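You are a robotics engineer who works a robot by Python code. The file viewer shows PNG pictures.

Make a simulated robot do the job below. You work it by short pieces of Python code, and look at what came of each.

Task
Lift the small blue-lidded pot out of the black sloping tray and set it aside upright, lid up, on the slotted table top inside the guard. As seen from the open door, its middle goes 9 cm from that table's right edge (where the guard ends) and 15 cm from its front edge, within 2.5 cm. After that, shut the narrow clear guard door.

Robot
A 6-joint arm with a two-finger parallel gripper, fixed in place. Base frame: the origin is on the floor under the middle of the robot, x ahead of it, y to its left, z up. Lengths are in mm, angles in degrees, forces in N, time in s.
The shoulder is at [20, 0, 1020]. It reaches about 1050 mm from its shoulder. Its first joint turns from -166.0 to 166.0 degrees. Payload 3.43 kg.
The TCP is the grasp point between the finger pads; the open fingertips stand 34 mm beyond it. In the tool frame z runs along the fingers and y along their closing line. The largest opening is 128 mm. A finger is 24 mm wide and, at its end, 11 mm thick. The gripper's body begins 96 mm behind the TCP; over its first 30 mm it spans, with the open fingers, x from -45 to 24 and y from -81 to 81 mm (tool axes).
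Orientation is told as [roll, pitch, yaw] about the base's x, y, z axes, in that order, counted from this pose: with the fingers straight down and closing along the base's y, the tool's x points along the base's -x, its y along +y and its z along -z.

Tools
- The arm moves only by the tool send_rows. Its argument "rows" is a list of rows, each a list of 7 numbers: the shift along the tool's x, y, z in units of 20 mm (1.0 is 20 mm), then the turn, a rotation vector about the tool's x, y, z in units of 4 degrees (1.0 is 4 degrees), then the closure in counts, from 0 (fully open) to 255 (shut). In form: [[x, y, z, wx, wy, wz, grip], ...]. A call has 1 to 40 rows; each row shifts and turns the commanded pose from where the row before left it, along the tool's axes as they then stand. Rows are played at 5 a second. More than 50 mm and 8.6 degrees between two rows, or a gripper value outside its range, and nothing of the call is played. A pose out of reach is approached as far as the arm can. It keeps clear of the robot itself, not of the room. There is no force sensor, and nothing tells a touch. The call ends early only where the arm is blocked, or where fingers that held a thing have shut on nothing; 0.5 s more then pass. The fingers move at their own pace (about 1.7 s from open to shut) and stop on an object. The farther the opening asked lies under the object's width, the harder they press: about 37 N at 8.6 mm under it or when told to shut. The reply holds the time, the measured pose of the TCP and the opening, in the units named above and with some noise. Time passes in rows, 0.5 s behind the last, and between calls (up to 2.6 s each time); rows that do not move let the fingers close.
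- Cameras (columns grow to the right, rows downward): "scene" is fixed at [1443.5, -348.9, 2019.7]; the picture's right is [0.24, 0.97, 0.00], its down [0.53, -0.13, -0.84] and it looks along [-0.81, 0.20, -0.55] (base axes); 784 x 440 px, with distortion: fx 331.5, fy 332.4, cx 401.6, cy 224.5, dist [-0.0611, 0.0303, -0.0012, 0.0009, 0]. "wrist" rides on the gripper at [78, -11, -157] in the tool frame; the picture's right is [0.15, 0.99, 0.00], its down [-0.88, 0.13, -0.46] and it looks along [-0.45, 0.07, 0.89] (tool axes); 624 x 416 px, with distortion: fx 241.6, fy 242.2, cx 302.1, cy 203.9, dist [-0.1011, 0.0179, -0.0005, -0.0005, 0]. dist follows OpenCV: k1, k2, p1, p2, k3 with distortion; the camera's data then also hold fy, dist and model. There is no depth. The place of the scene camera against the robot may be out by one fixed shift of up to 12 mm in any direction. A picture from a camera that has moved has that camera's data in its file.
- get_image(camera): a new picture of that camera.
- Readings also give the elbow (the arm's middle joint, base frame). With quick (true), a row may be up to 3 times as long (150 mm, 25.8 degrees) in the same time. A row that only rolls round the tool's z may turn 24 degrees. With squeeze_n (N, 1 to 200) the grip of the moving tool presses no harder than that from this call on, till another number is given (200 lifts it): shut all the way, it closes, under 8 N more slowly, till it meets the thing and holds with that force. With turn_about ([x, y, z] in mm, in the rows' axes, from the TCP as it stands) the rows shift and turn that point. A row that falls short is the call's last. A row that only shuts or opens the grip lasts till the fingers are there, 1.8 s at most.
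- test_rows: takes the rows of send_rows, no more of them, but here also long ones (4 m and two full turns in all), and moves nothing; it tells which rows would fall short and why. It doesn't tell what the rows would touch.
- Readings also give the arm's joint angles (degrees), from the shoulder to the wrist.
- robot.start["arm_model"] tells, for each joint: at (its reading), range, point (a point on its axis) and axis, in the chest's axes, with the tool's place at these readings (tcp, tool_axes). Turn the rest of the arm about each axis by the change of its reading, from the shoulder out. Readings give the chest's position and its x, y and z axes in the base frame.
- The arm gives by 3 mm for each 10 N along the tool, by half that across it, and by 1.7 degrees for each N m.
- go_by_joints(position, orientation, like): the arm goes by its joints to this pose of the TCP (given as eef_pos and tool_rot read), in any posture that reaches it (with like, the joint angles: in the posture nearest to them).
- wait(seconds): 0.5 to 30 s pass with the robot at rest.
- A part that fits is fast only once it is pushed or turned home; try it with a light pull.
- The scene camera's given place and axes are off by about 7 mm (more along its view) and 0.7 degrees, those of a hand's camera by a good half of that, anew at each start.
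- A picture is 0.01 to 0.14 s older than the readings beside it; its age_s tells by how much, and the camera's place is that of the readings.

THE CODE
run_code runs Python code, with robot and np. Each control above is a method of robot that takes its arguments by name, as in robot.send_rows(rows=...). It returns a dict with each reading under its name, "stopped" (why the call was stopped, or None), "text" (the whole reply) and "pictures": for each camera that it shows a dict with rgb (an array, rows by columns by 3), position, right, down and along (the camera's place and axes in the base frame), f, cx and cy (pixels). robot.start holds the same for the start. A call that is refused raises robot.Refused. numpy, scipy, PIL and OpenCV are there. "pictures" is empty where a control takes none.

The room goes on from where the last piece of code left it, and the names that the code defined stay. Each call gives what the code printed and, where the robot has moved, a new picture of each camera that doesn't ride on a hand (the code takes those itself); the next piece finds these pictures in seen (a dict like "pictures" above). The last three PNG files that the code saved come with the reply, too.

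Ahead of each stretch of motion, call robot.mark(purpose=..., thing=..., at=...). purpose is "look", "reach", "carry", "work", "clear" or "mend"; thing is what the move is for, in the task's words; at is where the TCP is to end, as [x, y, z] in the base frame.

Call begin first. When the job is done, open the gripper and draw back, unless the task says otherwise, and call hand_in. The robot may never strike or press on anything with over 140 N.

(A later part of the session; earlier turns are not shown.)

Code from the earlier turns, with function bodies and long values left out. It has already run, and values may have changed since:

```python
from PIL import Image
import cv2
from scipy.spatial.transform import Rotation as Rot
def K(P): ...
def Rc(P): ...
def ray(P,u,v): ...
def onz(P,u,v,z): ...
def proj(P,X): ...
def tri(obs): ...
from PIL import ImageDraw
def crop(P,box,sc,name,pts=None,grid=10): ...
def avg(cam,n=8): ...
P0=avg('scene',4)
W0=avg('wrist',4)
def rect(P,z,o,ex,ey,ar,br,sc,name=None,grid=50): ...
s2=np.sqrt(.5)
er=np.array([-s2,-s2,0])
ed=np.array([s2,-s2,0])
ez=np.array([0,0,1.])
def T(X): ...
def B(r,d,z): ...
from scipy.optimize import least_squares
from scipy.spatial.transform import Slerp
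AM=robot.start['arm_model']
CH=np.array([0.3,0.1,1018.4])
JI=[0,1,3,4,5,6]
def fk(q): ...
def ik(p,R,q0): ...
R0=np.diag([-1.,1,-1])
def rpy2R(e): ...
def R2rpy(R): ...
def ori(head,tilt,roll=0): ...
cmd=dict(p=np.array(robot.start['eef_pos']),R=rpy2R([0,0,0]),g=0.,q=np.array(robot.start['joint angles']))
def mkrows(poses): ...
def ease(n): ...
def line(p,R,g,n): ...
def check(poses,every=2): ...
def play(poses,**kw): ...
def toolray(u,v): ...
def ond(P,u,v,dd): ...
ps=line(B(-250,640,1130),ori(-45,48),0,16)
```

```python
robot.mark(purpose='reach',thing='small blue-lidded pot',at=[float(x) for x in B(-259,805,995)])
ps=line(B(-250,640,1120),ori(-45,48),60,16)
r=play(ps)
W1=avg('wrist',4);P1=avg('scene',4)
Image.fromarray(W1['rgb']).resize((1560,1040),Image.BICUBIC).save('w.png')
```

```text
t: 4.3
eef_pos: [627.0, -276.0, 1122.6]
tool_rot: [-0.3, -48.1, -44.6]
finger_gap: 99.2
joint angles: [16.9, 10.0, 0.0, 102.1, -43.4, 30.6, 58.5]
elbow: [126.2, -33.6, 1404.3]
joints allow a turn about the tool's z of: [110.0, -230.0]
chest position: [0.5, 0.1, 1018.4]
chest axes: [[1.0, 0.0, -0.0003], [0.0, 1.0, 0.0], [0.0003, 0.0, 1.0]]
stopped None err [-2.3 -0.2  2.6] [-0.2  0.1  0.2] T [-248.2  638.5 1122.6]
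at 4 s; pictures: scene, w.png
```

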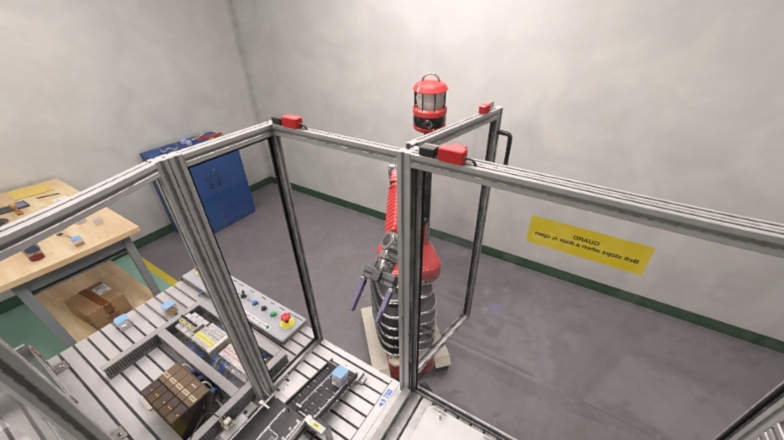

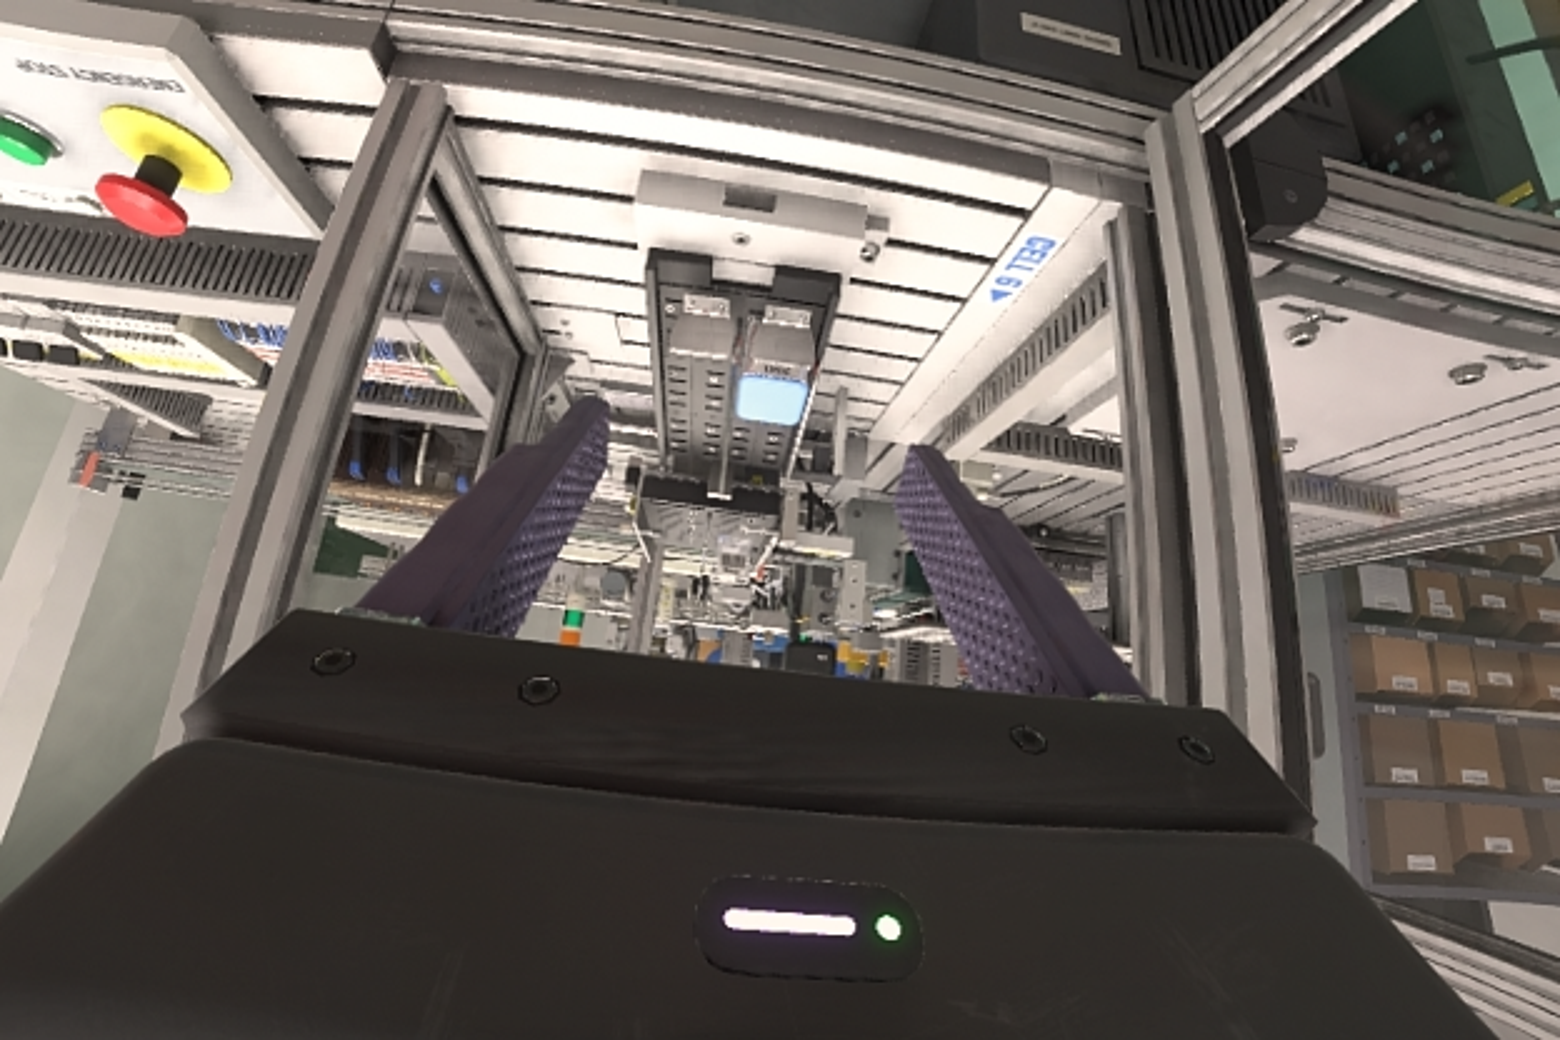

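```python
def virt(P,target,f,w=1200,h=900,name=None,grid=100):
    a=np.array(target,float)-P['position'];a/=np.linalg.norm(a)
    rt=np.cross(a,ez);rt/=np.linalg.norm(rt);dn=np.cross(a,rt)
    V=dict(position=P['position'],right=rt,down=dn,along=a,f=f,fy=f,cx=w/2,cy=h/2,dist=np.zeros(5))
    U,Vv=np.meshgrid(np.arange(w),np.arange(h))
    X=P['position']+100*(a+((U-w/2)/f)[...,None]*rt+((Vv-h/2)/f)[...,None]*dn)
    uv=proj(P,X.reshape(-1,3)).reshape(h,w,2).astype(np.float32)
    V['rgb']=cv2.remap(P['rgb'],uv[...,0],uv[...,1],cv2.INTER_CUBIC)
    if name: show(V,name)
    return V
def show(V,name,segs=(),pts=()):
    im=Image.fromarray(V['rgb']);d=ImageDraw.Draw(im)
    for s in segs:
        uv=proj(V,s); d.line([tuple(x) for x in uv],fill=(255,0,0))
    for p in pts:
        u,v=proj(V,p)[0]; d.ellipse([u-3,v-3,u+3,v+3],outline=(0,255,0))
    im.save(name)
V1=virt(W1,B(-210,830,950),1500,1400,1000,'a.png')
VS=virt(P0,B(-210,830,950),5000,1400,1000,'b.png')
rect(W1,918,(0,0),er,ed,(-520,130),(620,1120),2,'c.png',50)
print(T(W1['position']))
```

```text
[-235.7  468.7 1170.3]
at 4 s; pictures: a.png, b.png, c.png
```

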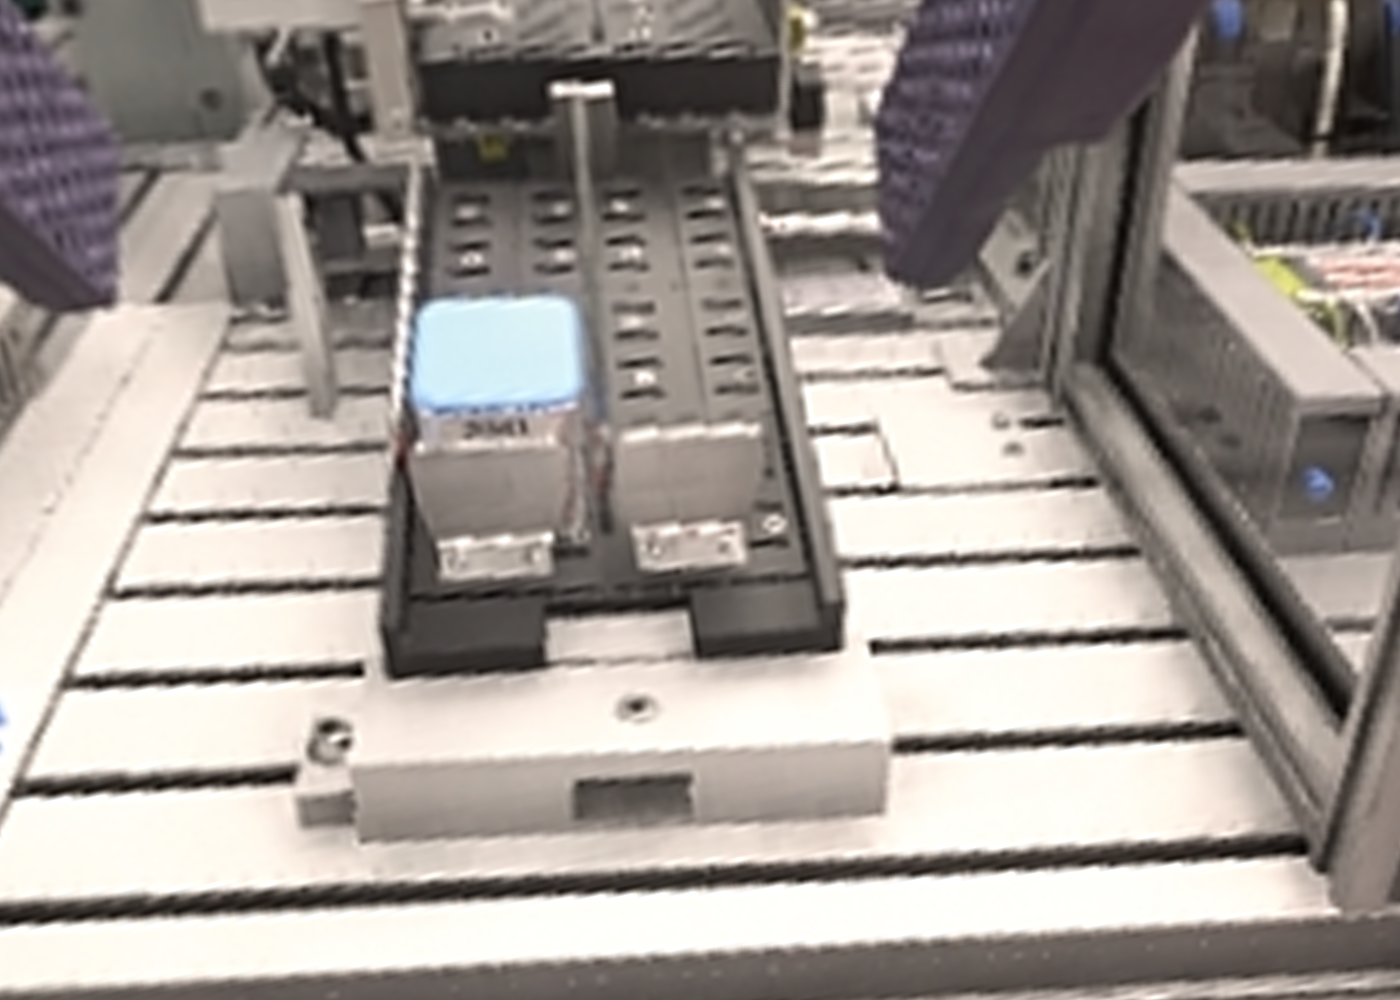

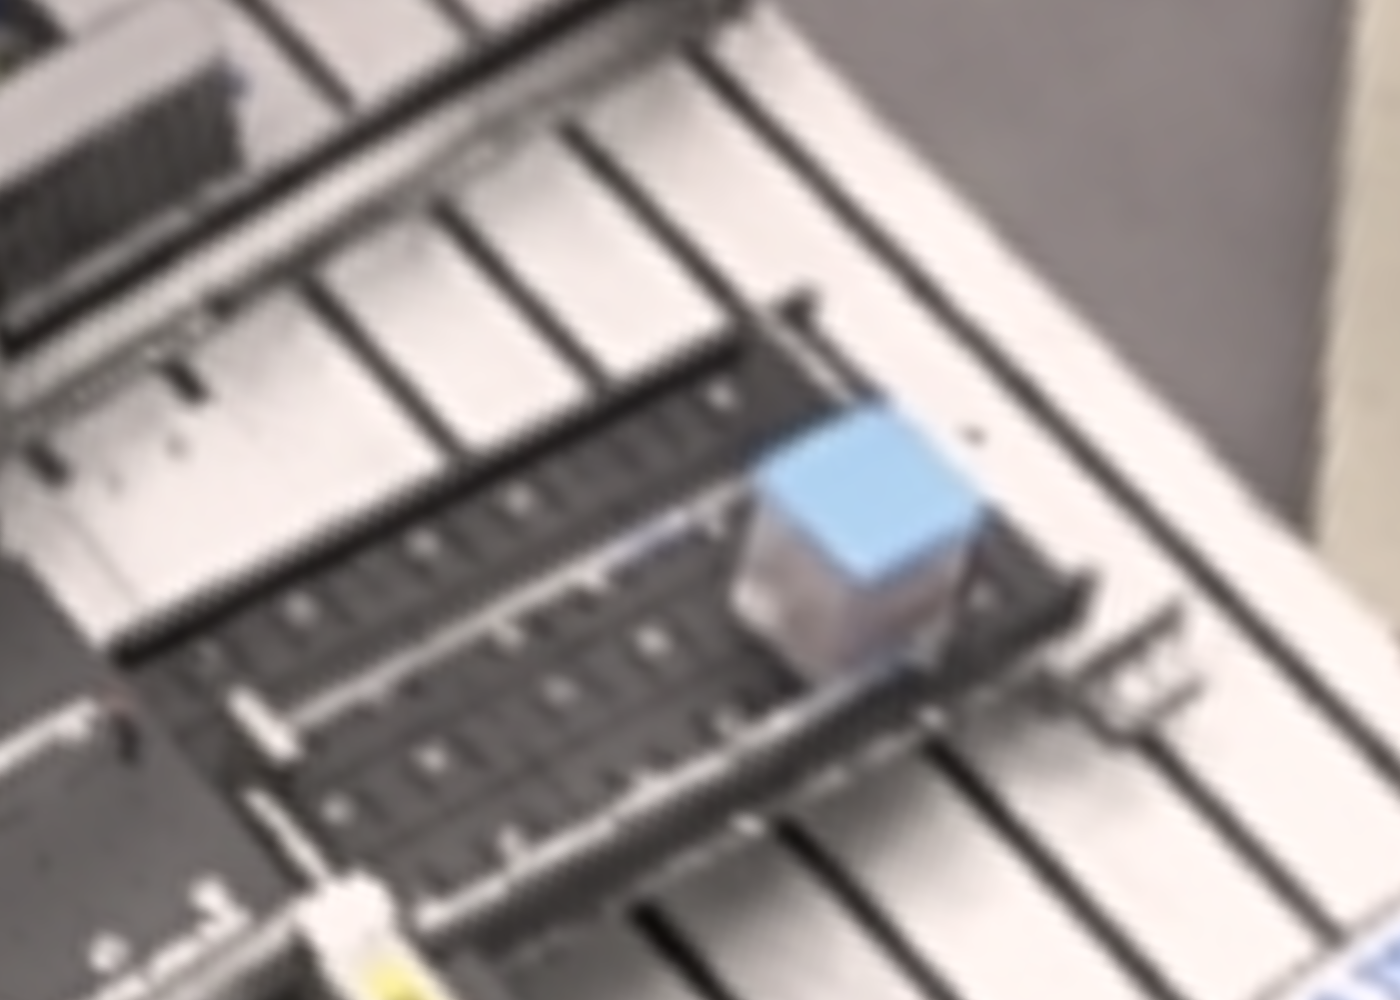

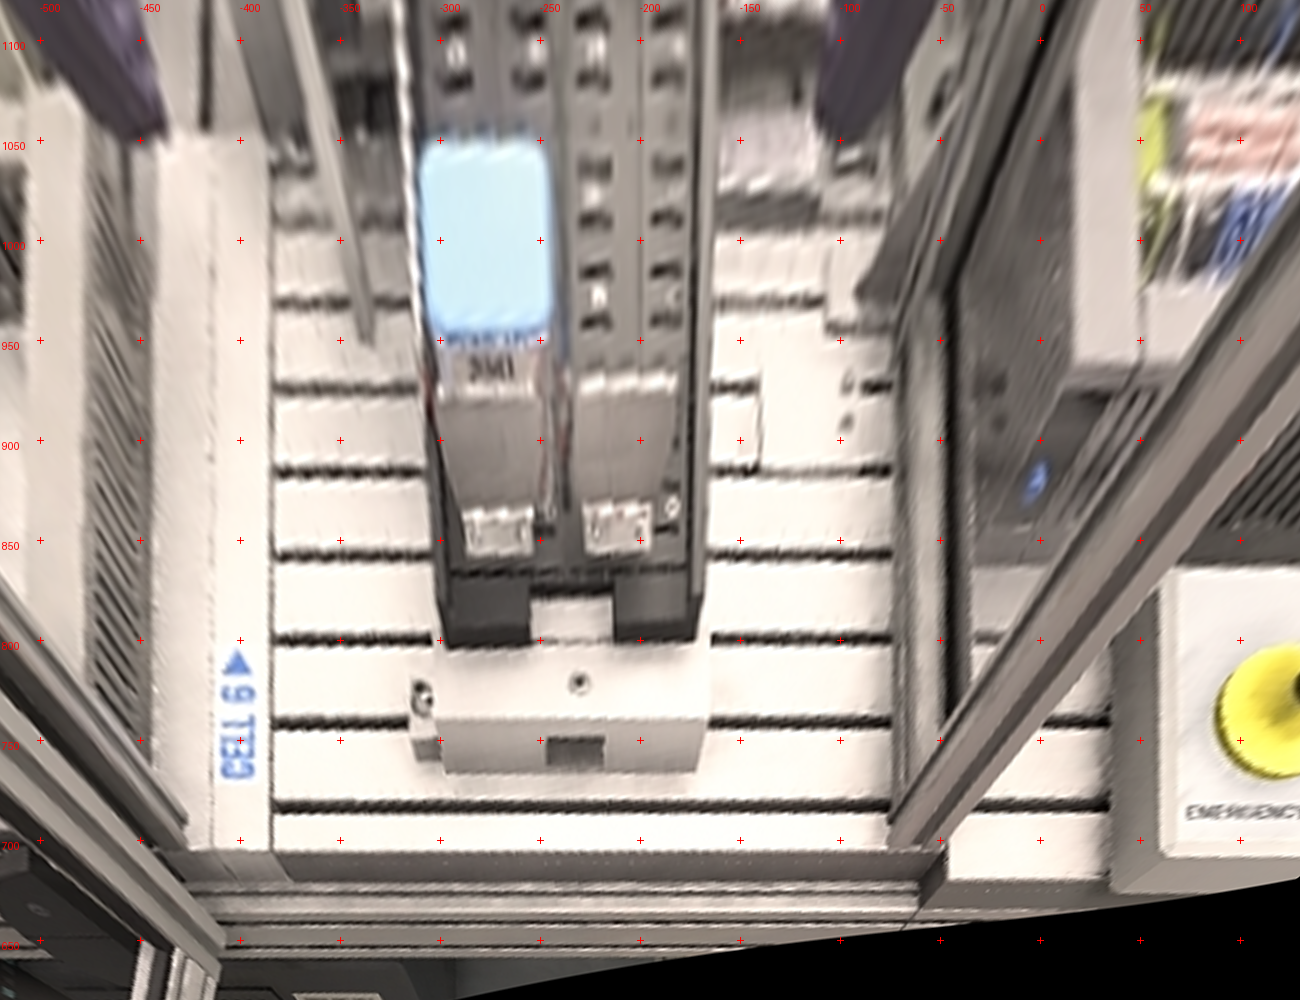

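```python
def frm(V,P,u,v):
    o,d=ray(V,u,v); return tuple(proj(P,o+d*300)[0])
def frr(P,r,d,z=918): return tuple(proj(P,B(r,d,z))[0])
from scipy.ndimage import map_coordinates, gaussian_filter1d
def slot(P,r,d0,z=918,hw=10,hr=8):
    ds=np.arange(d0-hw,d0+hw,.25); g=P['rgb'].astype(float).mean(2)
    prof=np.mean([map_coordinates(g,proj(P,[B(rr,d,z) for d in ds]).T[::-1],order=1) for rr in np.arange(r-hr,r+hr+.1,1)],0)
    w=np.clip((prof.max()+prof.min())/2-prof,0,None); return frr(P,r,(ds*w).sum()/w.sum(),z)
CAM={'P0':P0,'W0':W0,'W1':W1}
TOOL={'W0':(np.array(robot.start['eef_pos']),R0),'W1':(np.array(r['eef_pos']),rpy2R(r['tool_rot']))}
slots=[]
for k,d in enumerate([727,772,816,861,905]): slots.append(('P0',k,slot(P0,-365,d)))
for k,d in enumerate([726,770,815,859]): slots.append(('P0',k,slot(P0,-110,d)))
for k,d in enumerate([724,769,814]): slots.append(('P0',k,slot(P0,5,d)))
for k,d in enumerate([724,768,812]): slots.append(('W0',k,slot(W0,10,d)))
slots.append(('W0',0,slot(W0,-220,724)))
for k,d in enumerate([717,759,801,843,884,926]): slots.append(('W1',k,slot(W1,-355,d)))
for k,d in enumerate([717,759,801,843]): slots.append(('W1',k,slot(W1,-120,d)))
for k,d in enumerate([717,759]): slots.append(('W1',k,slot(W1,15,d)))
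feats={
'screw':[('W1',frm(V1,W1,636,707)),('P0',frm(VS,P0,973,433))],
'rol0':[('W1',frm(V1,W1,773,523)),('P0',frm(VS,P0,720,397))],
'rol1':[('W1',frm(V1,W1,742,376)),('P0',frm(VS,P0,520,499))],
'rol2':[('W1',frm(V1,W1,728,315)),('P0',frm(VS,P0,425,546))],
'rol3':[('W1',frm(V1,W1,717,250)),('P0',frm(VS,P0,298,608))],
'rolL3':[('W1',frm(V1,W1,562,255)),('P0',frm(VS,P0,433,757))],
'rolL4':[('W1',frm(V1,W1,556,208)),('P0',frm(VS,P0,338,808))],
'tbar':[('W1',frm(V1,W1,581,91)),('P0',frm(VS,P0,265,728))],
'lid':[('W1',frm(V1,W1,497,347)),('P0',frm(VS,P0,872,482))],
's0':[('W1',frr(W1,-384.5,717)),('P0',frr(P0,-396.5,727.5))],
's2':[('W1',frr(W1,-384.5,800.5)),('P0',frr(P0,-396,816.5))],
's4':[('W1',frr(W1,-384,884.5)),('P0',frr(P0,-396,905))],
'estop':[('W1',(55.5,83)),('W0',(75.5,169)),('P0',(285.3,316.2))],
'green':[('W1',(7,57)),('W0',(55.5,135)),('P0',(273,313.3))],
'trayFR':[('W1',frm(V1,W1,834,603)),('P0',frm(VS,P0,805,288))],
'trayFL':[('W1',frm(V1,W1,390,630)),('P0',frm(VS,P0,1085,570))],
}
ontable=['s0','s2','s4']
def corr(P,x):
    Q=dict(P);R=Rc(P); u,_,vt=np.linalg.svd(R);R=u@vt
    Q['position']=P['position']+R@x[:3];R2=R@Rot.from_rotvec(np.radians(x[3:6])).as_matrix()
    Q['right'],Q['down'],Q['along']=R2.T;return Q
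def bundle(extra=None):
    names=list(feats)
    X0=[tri([(CAM[c],*uv) for c,uv in feats[n]])[0] for n in names]
    def cams(x): return {c:corr(P,x[:6] if c[0]=='P' else x[6:12]) for c,P in CAM.items()}
    def f(x):
        C=cams(x);zt,d0,pitch,ang=x[12:16];res=[x[:3]/8,x[3:6]/.5,x[6:9]/2.5,x[9:12]/.3]
        e=Rot.from_euler('z',ang,degrees=True).apply(ed)
        for c,k,uv in slots:
            X=onz(C[c],*uv,zt);X2=X-e*(X@e-d0-k*pitch);res.append((proj(C[c],X2)[0]-uv)/.3)
        for i,n in enumerate(names):
            X=x[16+3*i:19+3*i]
            for c,uv in feats[n]: res.append((proj(C[c],X)[0]-uv)/.6)
            if n in ontable: res.append([(X[2]-zt)/1])
        if extra: res+=extra(x,C)
        return np.concatenate(res)
    s=least_squares(f,np.r_[np.zeros(12),900,730,45,0,np.ravel(X0)],loss='soft_l1',f_scale=2)
    x=s.x;sd=np.sqrt(np.diag(np.linalg.inv(s.jac.T@s.jac)))
    print('scene',x[:6].round(2).tolist(),'wrist',x[6:12].round(2).tolist(),'table',x[12:16].round(2).tolist(),'sd',sd[12:16].round(2).tolist(),'cost',s.cost,len(s.fun))
    for i,n in enumerate(names): print(n,T(x[16+3*i:19+3*i]),sd[16+3*i:19+3*i])
    return x,cams(x)
xb,C=bundle()
```

```text
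scene [3.13, 3.67, -6.72, -0.28, -0.52, -0.21] wrist [-0.9, 2.19, 3.03, -0.06, 0.11, 0.03] table [903.03, 737.32, 44.7, 0.16] sd [4.3, 1.91, 0.34, 0.23] cost 5.003388385500724 139
screw [-231.2  769.1  930.7] [2.2 3.  4.3]
rol0 [-191.1  823.1  949.8] [2.2 3.3 4.2]
rol1 [-193.7  888.   963.1] [2.3 3.4 4.1]
rol2 [-195.4  917.9  970.5] [2.4 3.5 4. ]
rol3 [-195.8  955.9  977.9] [2.6 3.6 4. ]
rolL3 [-249.3  954.3  978. ] [2.8 3.5 4. ]
rolL4 [-251.1  982.5  984.5] [2.9 3.6 4. ]
tbar [-241.2  994.3 1022.2] [2.9 3.6 3.8]
lid [-263.8  831.  1002.5] [2.6 3.1 3.7]
s0 [-394.7  736.6  903.2] [2.9 2.7 4.3]
s2 [-394.9  825.9  903.1] [3.2 3.  4.3]
s4 [-394.9  915.4  903.1] [3.5 3.2 4.4]
estop [ 96.9 747.5 975.8] [1.6 3.5 3.9]
green [182.6 748.6 942.8] [1.9 3.9 4.2]
trayFR [-179.4  784.   949.7] [2.  3.2 4.2]
trayFL [-291.8  781.2  949.1] [2.6 2.9 4.1]
at 4 s; pictures: none, as the robot has not moved
```

```python
sl=np.radians(12); ta=ed*np.cos(sl)+ez*np.sin(sl); tn=-ed*np.sin(sl)+ez*np.cos(sl)
lid=B(-263.8,831,1002.5)
def box(c,ax,ay,az,hx,hy,z0,z1):
    cs=[(-1,-1),(1,-1),(1,1),(-1,1),(-1,-1)]
    a=[c+i*hx*ax+j*hy*ay+z0*az for i,j in cs];b=[c+i*hx*ax+j*hy*ay+z1*az for i,j in cs]
    return [a,b]+[[a[i],b[i]] for i in range(4)]
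segs=box(lid,er,ta,tn,21,21,0,-46)
V1c=virt(C['W1'],lid-20*ez,3500,1200,1000);VSc=virt(C['P0'],lid-20*ez,11000,1200,1000)
show(V1c,'a.png',segs);show(VSc,'b.png',segs)
rect(C['W1'],903,(0,0),er,ed,(-300,30),(660,980),3,'c.png',20)
```

```text
at 4 s; pictures: a.png, b.png, c.png
```

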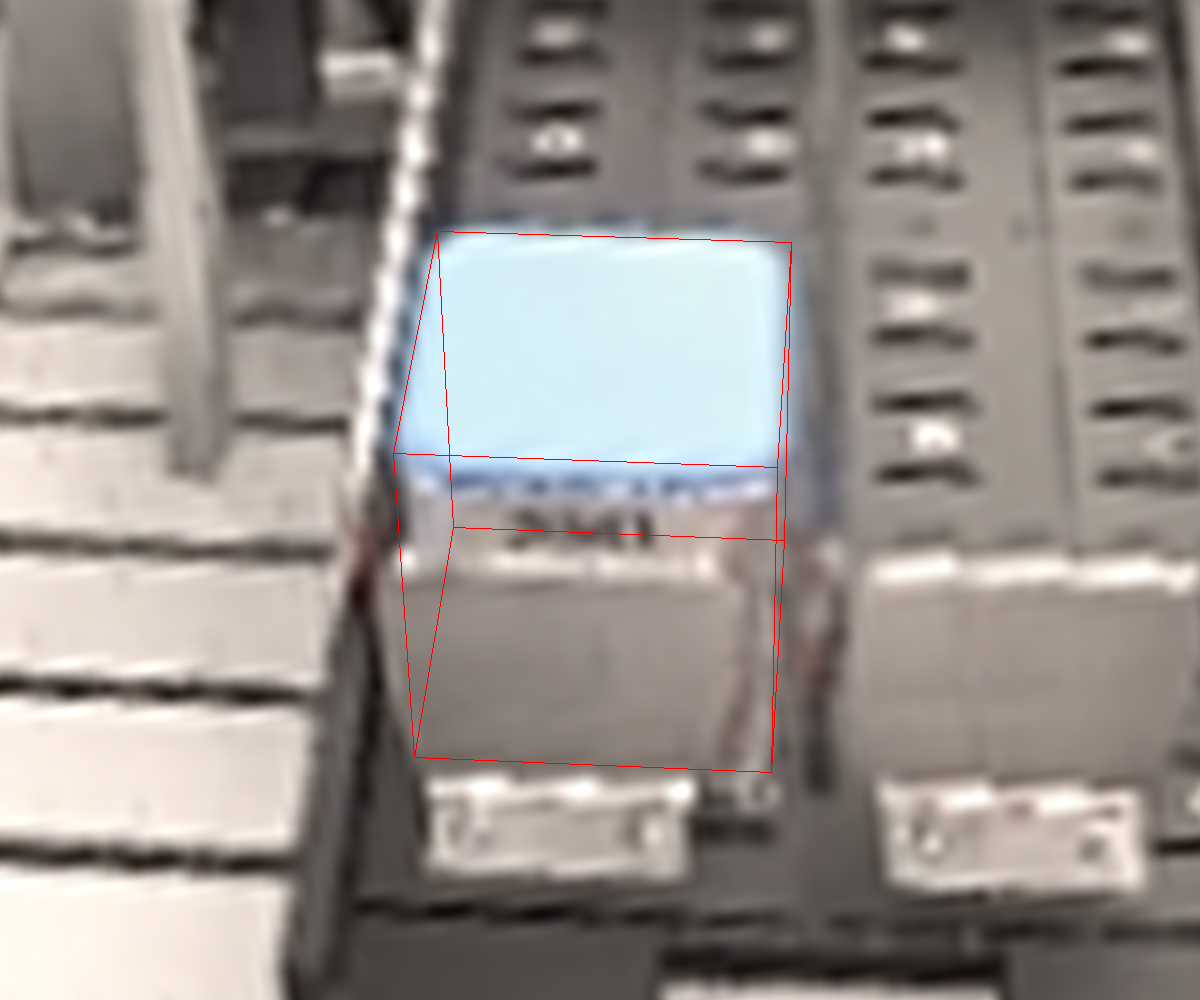

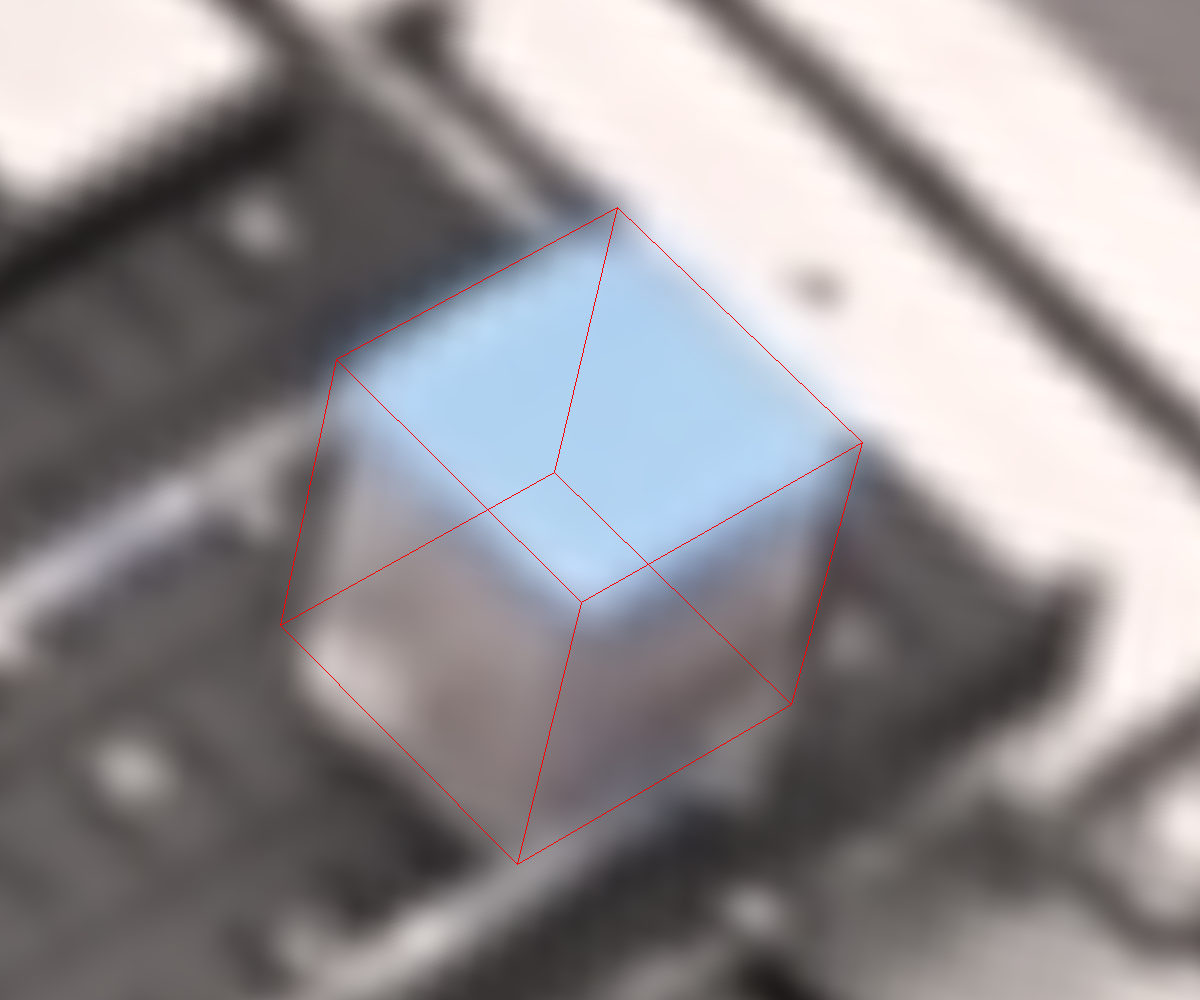

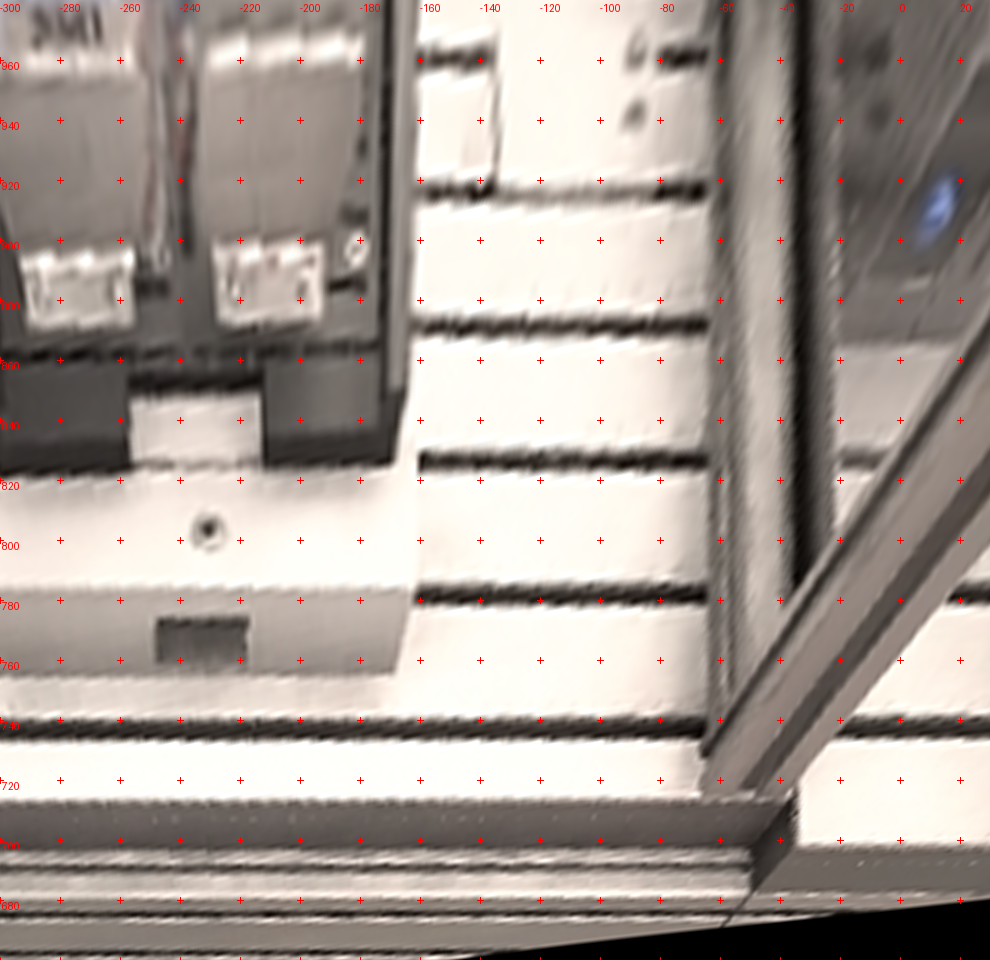

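```python
def planeof(V,a,b):
    o,d1=ray(V,*a);_,d2=ray(V,*b);n=np.cross(d1,d2);return o,n/np.linalg.norm(n)
def hit(V,uv,pl):
    o,d=ray(V,*uv);return o+d*((pl[0]-o)@pl[1])/(d@pl[1])
def potf(X): return np.array([(X-lid)@er,(X-lid)@ta,(X-lid)@tn])
pl=planeof(V1c,(435,10),(360,480)); print('left rail',potf(hit(VSc,(420,935),pl)),potf(hit(VSc,(600,845),pl)))
pl=planeof(V1c,(820,20),(822,500)); print('mid rail',potf(hit(VSc,(20,590),pl)),potf(hit(VSc,(180,505),pl)))
Rg=ori(-45,48)
tip=lid+11*ta-13*tn; pg=tip-34*Rg[:,2]; print(T(pg))
ppre=pg-52*Rg[:,2]
robot.mark(purpose='reach',thing='small blue-lidded pot',at=[float(x) for x in pg])
ps=line(ppre,Rg,128,9); check(ps,4)
r=play(ps)
W2=avg('wrist',4);P2=avg('scene',4)
W2c=corr(W2,xb[6:12]);P2c=corr(P2,xb[:6])
V2=virt(W2,B(-230,830,960),1100,1400,1000,'a.png')
V2c=virt(W2c,lid-20*ez,2000,1200,1000);show(V2c,'b.png',box(lid,er,ta,tn,21,21,0,-50))
virt(P2c,ppre-60*Rg[:,2],2500,1200,1000,'c.png');
```

```text
left rail [-31.5  48.  -28.7] [-31.3  20.5 -32.1]
mid rail [ 23.6  62.1 -15.3] [ 24.4  38.1 -17.2]
[-263.8  819.2 1014.8]
0 tcp [-250.5  644.8 1117.6] q [ 17.   11.2 101.4 -43.7  30.4  59.1] e 0.0 wr [-250.5  458.3 1285.6] el [ -69.1  117.4 1402.9]
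4 tcp [-258.   721.9 1079. ] q [ 19.9  22.8  90.9 -42.6  27.7  56.5] e 0.0 wr [-258.1  535.4 1246.9] el [ -95.4  187.7 1371.6]
8 tcp [-263.8  780.6 1049.6] q [ 21.7  32.1  80.7 -39.8  27.3  52.6] e 0.0 wr [-263.8  594.  1217.6] el [-111.3  239.7 1336.3]
max step 26.190891147345184 8.877258207528962e-15
t: 6.6
eef_pos: [738.2, -364.0, 1050.8]
tool_rot: [0.0, -48.0, -45.1]
finger_gap: 64.5
joint angles: [21.6, 31.8, 0.0, 80.7, -39.4, 27.6, 52.3]
elbow: [246.3, -88.0, 1336.4]
joints allow a turn about the tool's z of: [120.0, -220.0]
chest position: [0.6, 0.1, 1018.4]
chest axes: [[1.0, 0.0, -0.0004], [0.0, 1.0, 0.0], [0.0004, 0.0, 1.0]]
stopped None err [-0.3  1.4  1.2] [ 0.  -0.  -0.1] T [-264.6  779.4 1050.8]
at 7 s; pictures: scene, a.png, b.png, c.png
```

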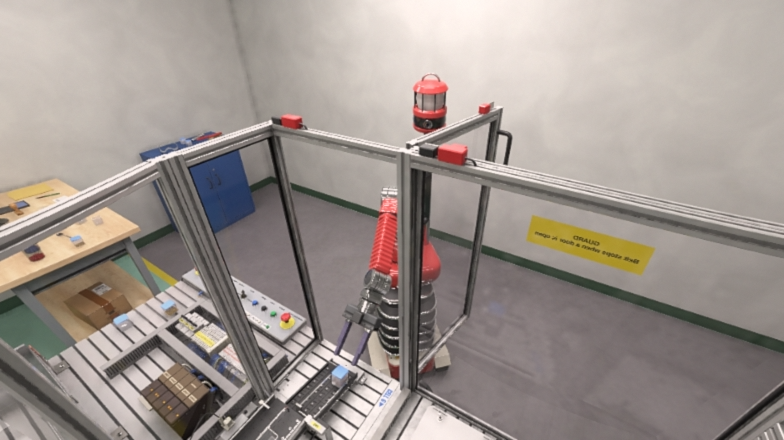

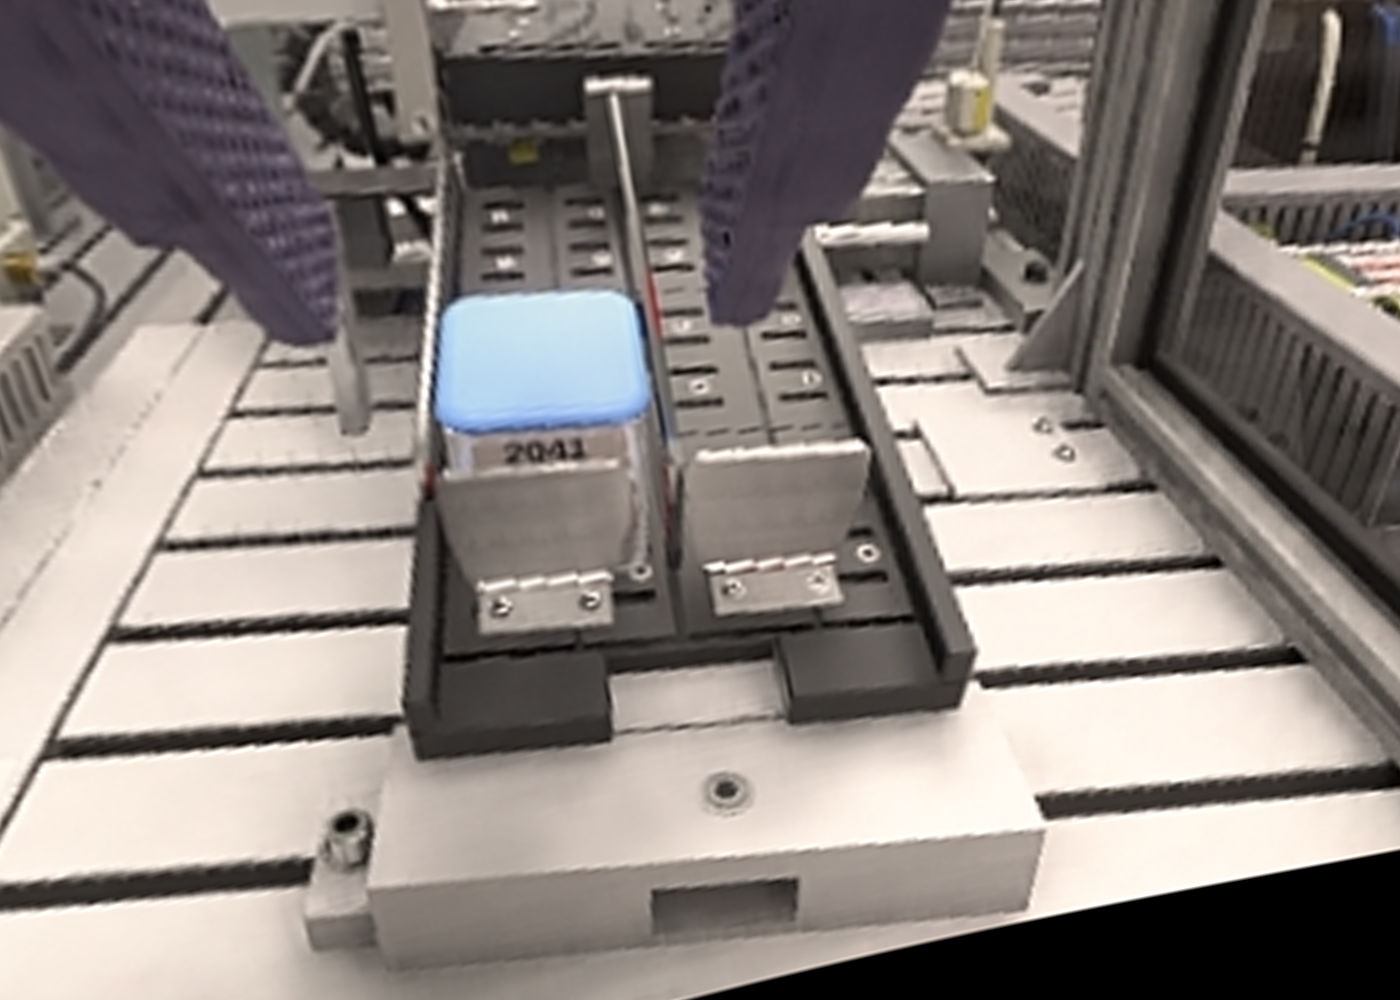

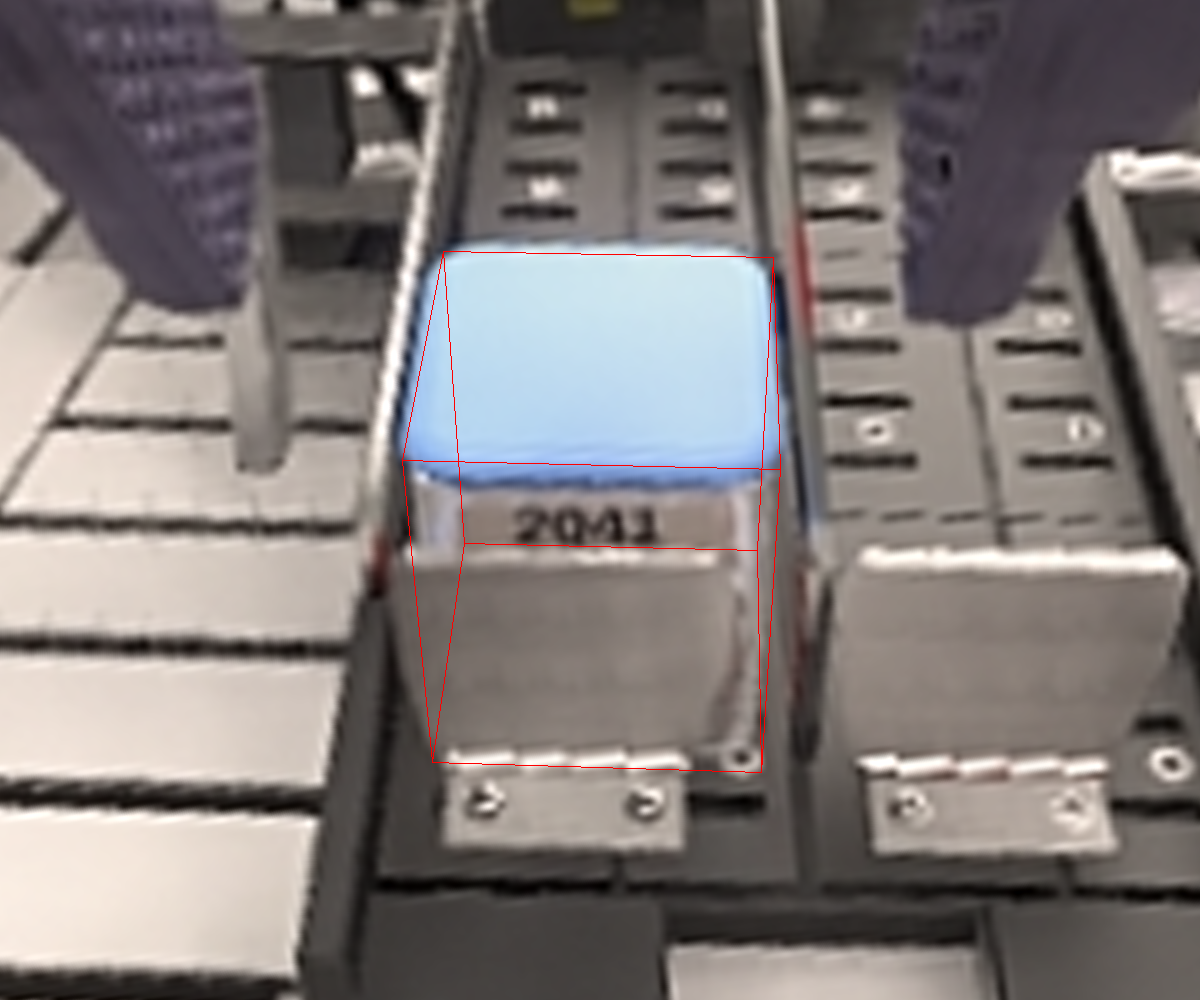

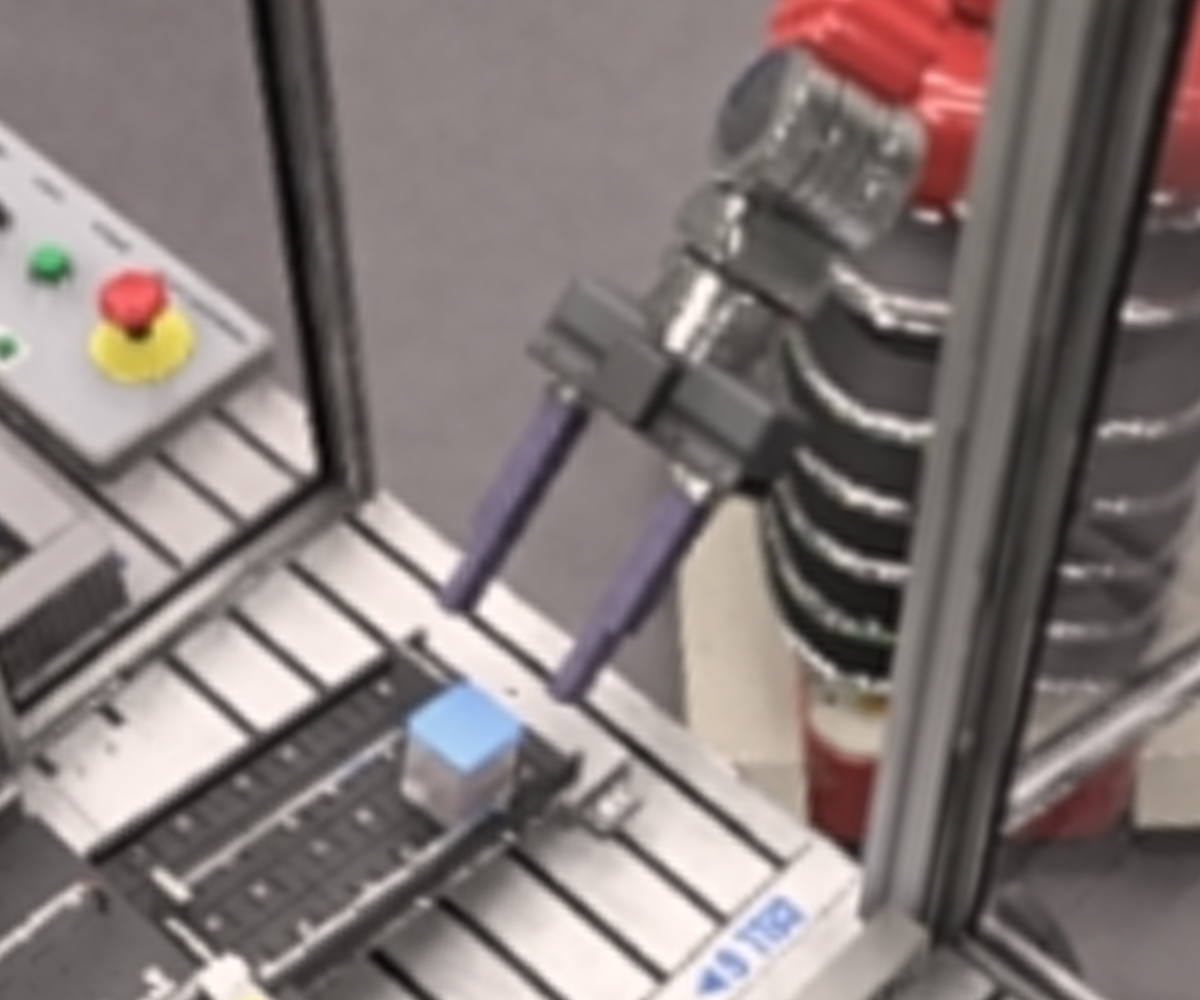

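```python
CAM['W2']=W2
TOOL['W2']=(np.array(r['eef_pos']),rpy2R(r['tool_rot']))
def toolpose(n=6):
    rs=[robot.get_image(camera='wrist') for _ in range(n)]
    return rs
rs=toolpose(); print([ (x.get('eef_pos'),x.get('tool_rot')) for x in rs]); print(rs[0]['text'])
print([x['pictures']['wrist']['position'] for x in rs])
def fingers(p,R,gap):
    s=[]
    for sg in(1,-1): s+=box(p+R[:,1]*sg*(gap/2+5.5),R[:,0],R[:,1],R[:,2],12,5.5,34,0)
    return s
p,R=TOOL['W2']
Vf=virt(W2c,p+25*R[:,2],1900,1300,900);show(Vf,'a.png',fingers(p,R,64.5))
Vg=virt(P2c,p+40*R[:,2],6500,1200,1000);show(Vg,'b.png',fingers(p,R,64.5)+box(lid,er,ta,tn,21,21,0,-50))
rect(W2c,903,(0,0),er,ed,(-430,0),(680,1000),3,'c.png',20)
```

```text
[(None, None), (None, None), (None, None), (None, None), (None, None), (None, None)]
taken
[array([ 610.8, -252.4, 1100. ]), array([ 610.8, -252.4, 1100. ]), array([ 610.8, -252.4, 1100. ]), array([ 610.8, -252.4, 1100. ]), array([ 610.8, -252.4, 1100. ]), array([ 610.8, -252.4, 1100. ])]
at 7 s; pictures: a.png, b.png, c.png
```

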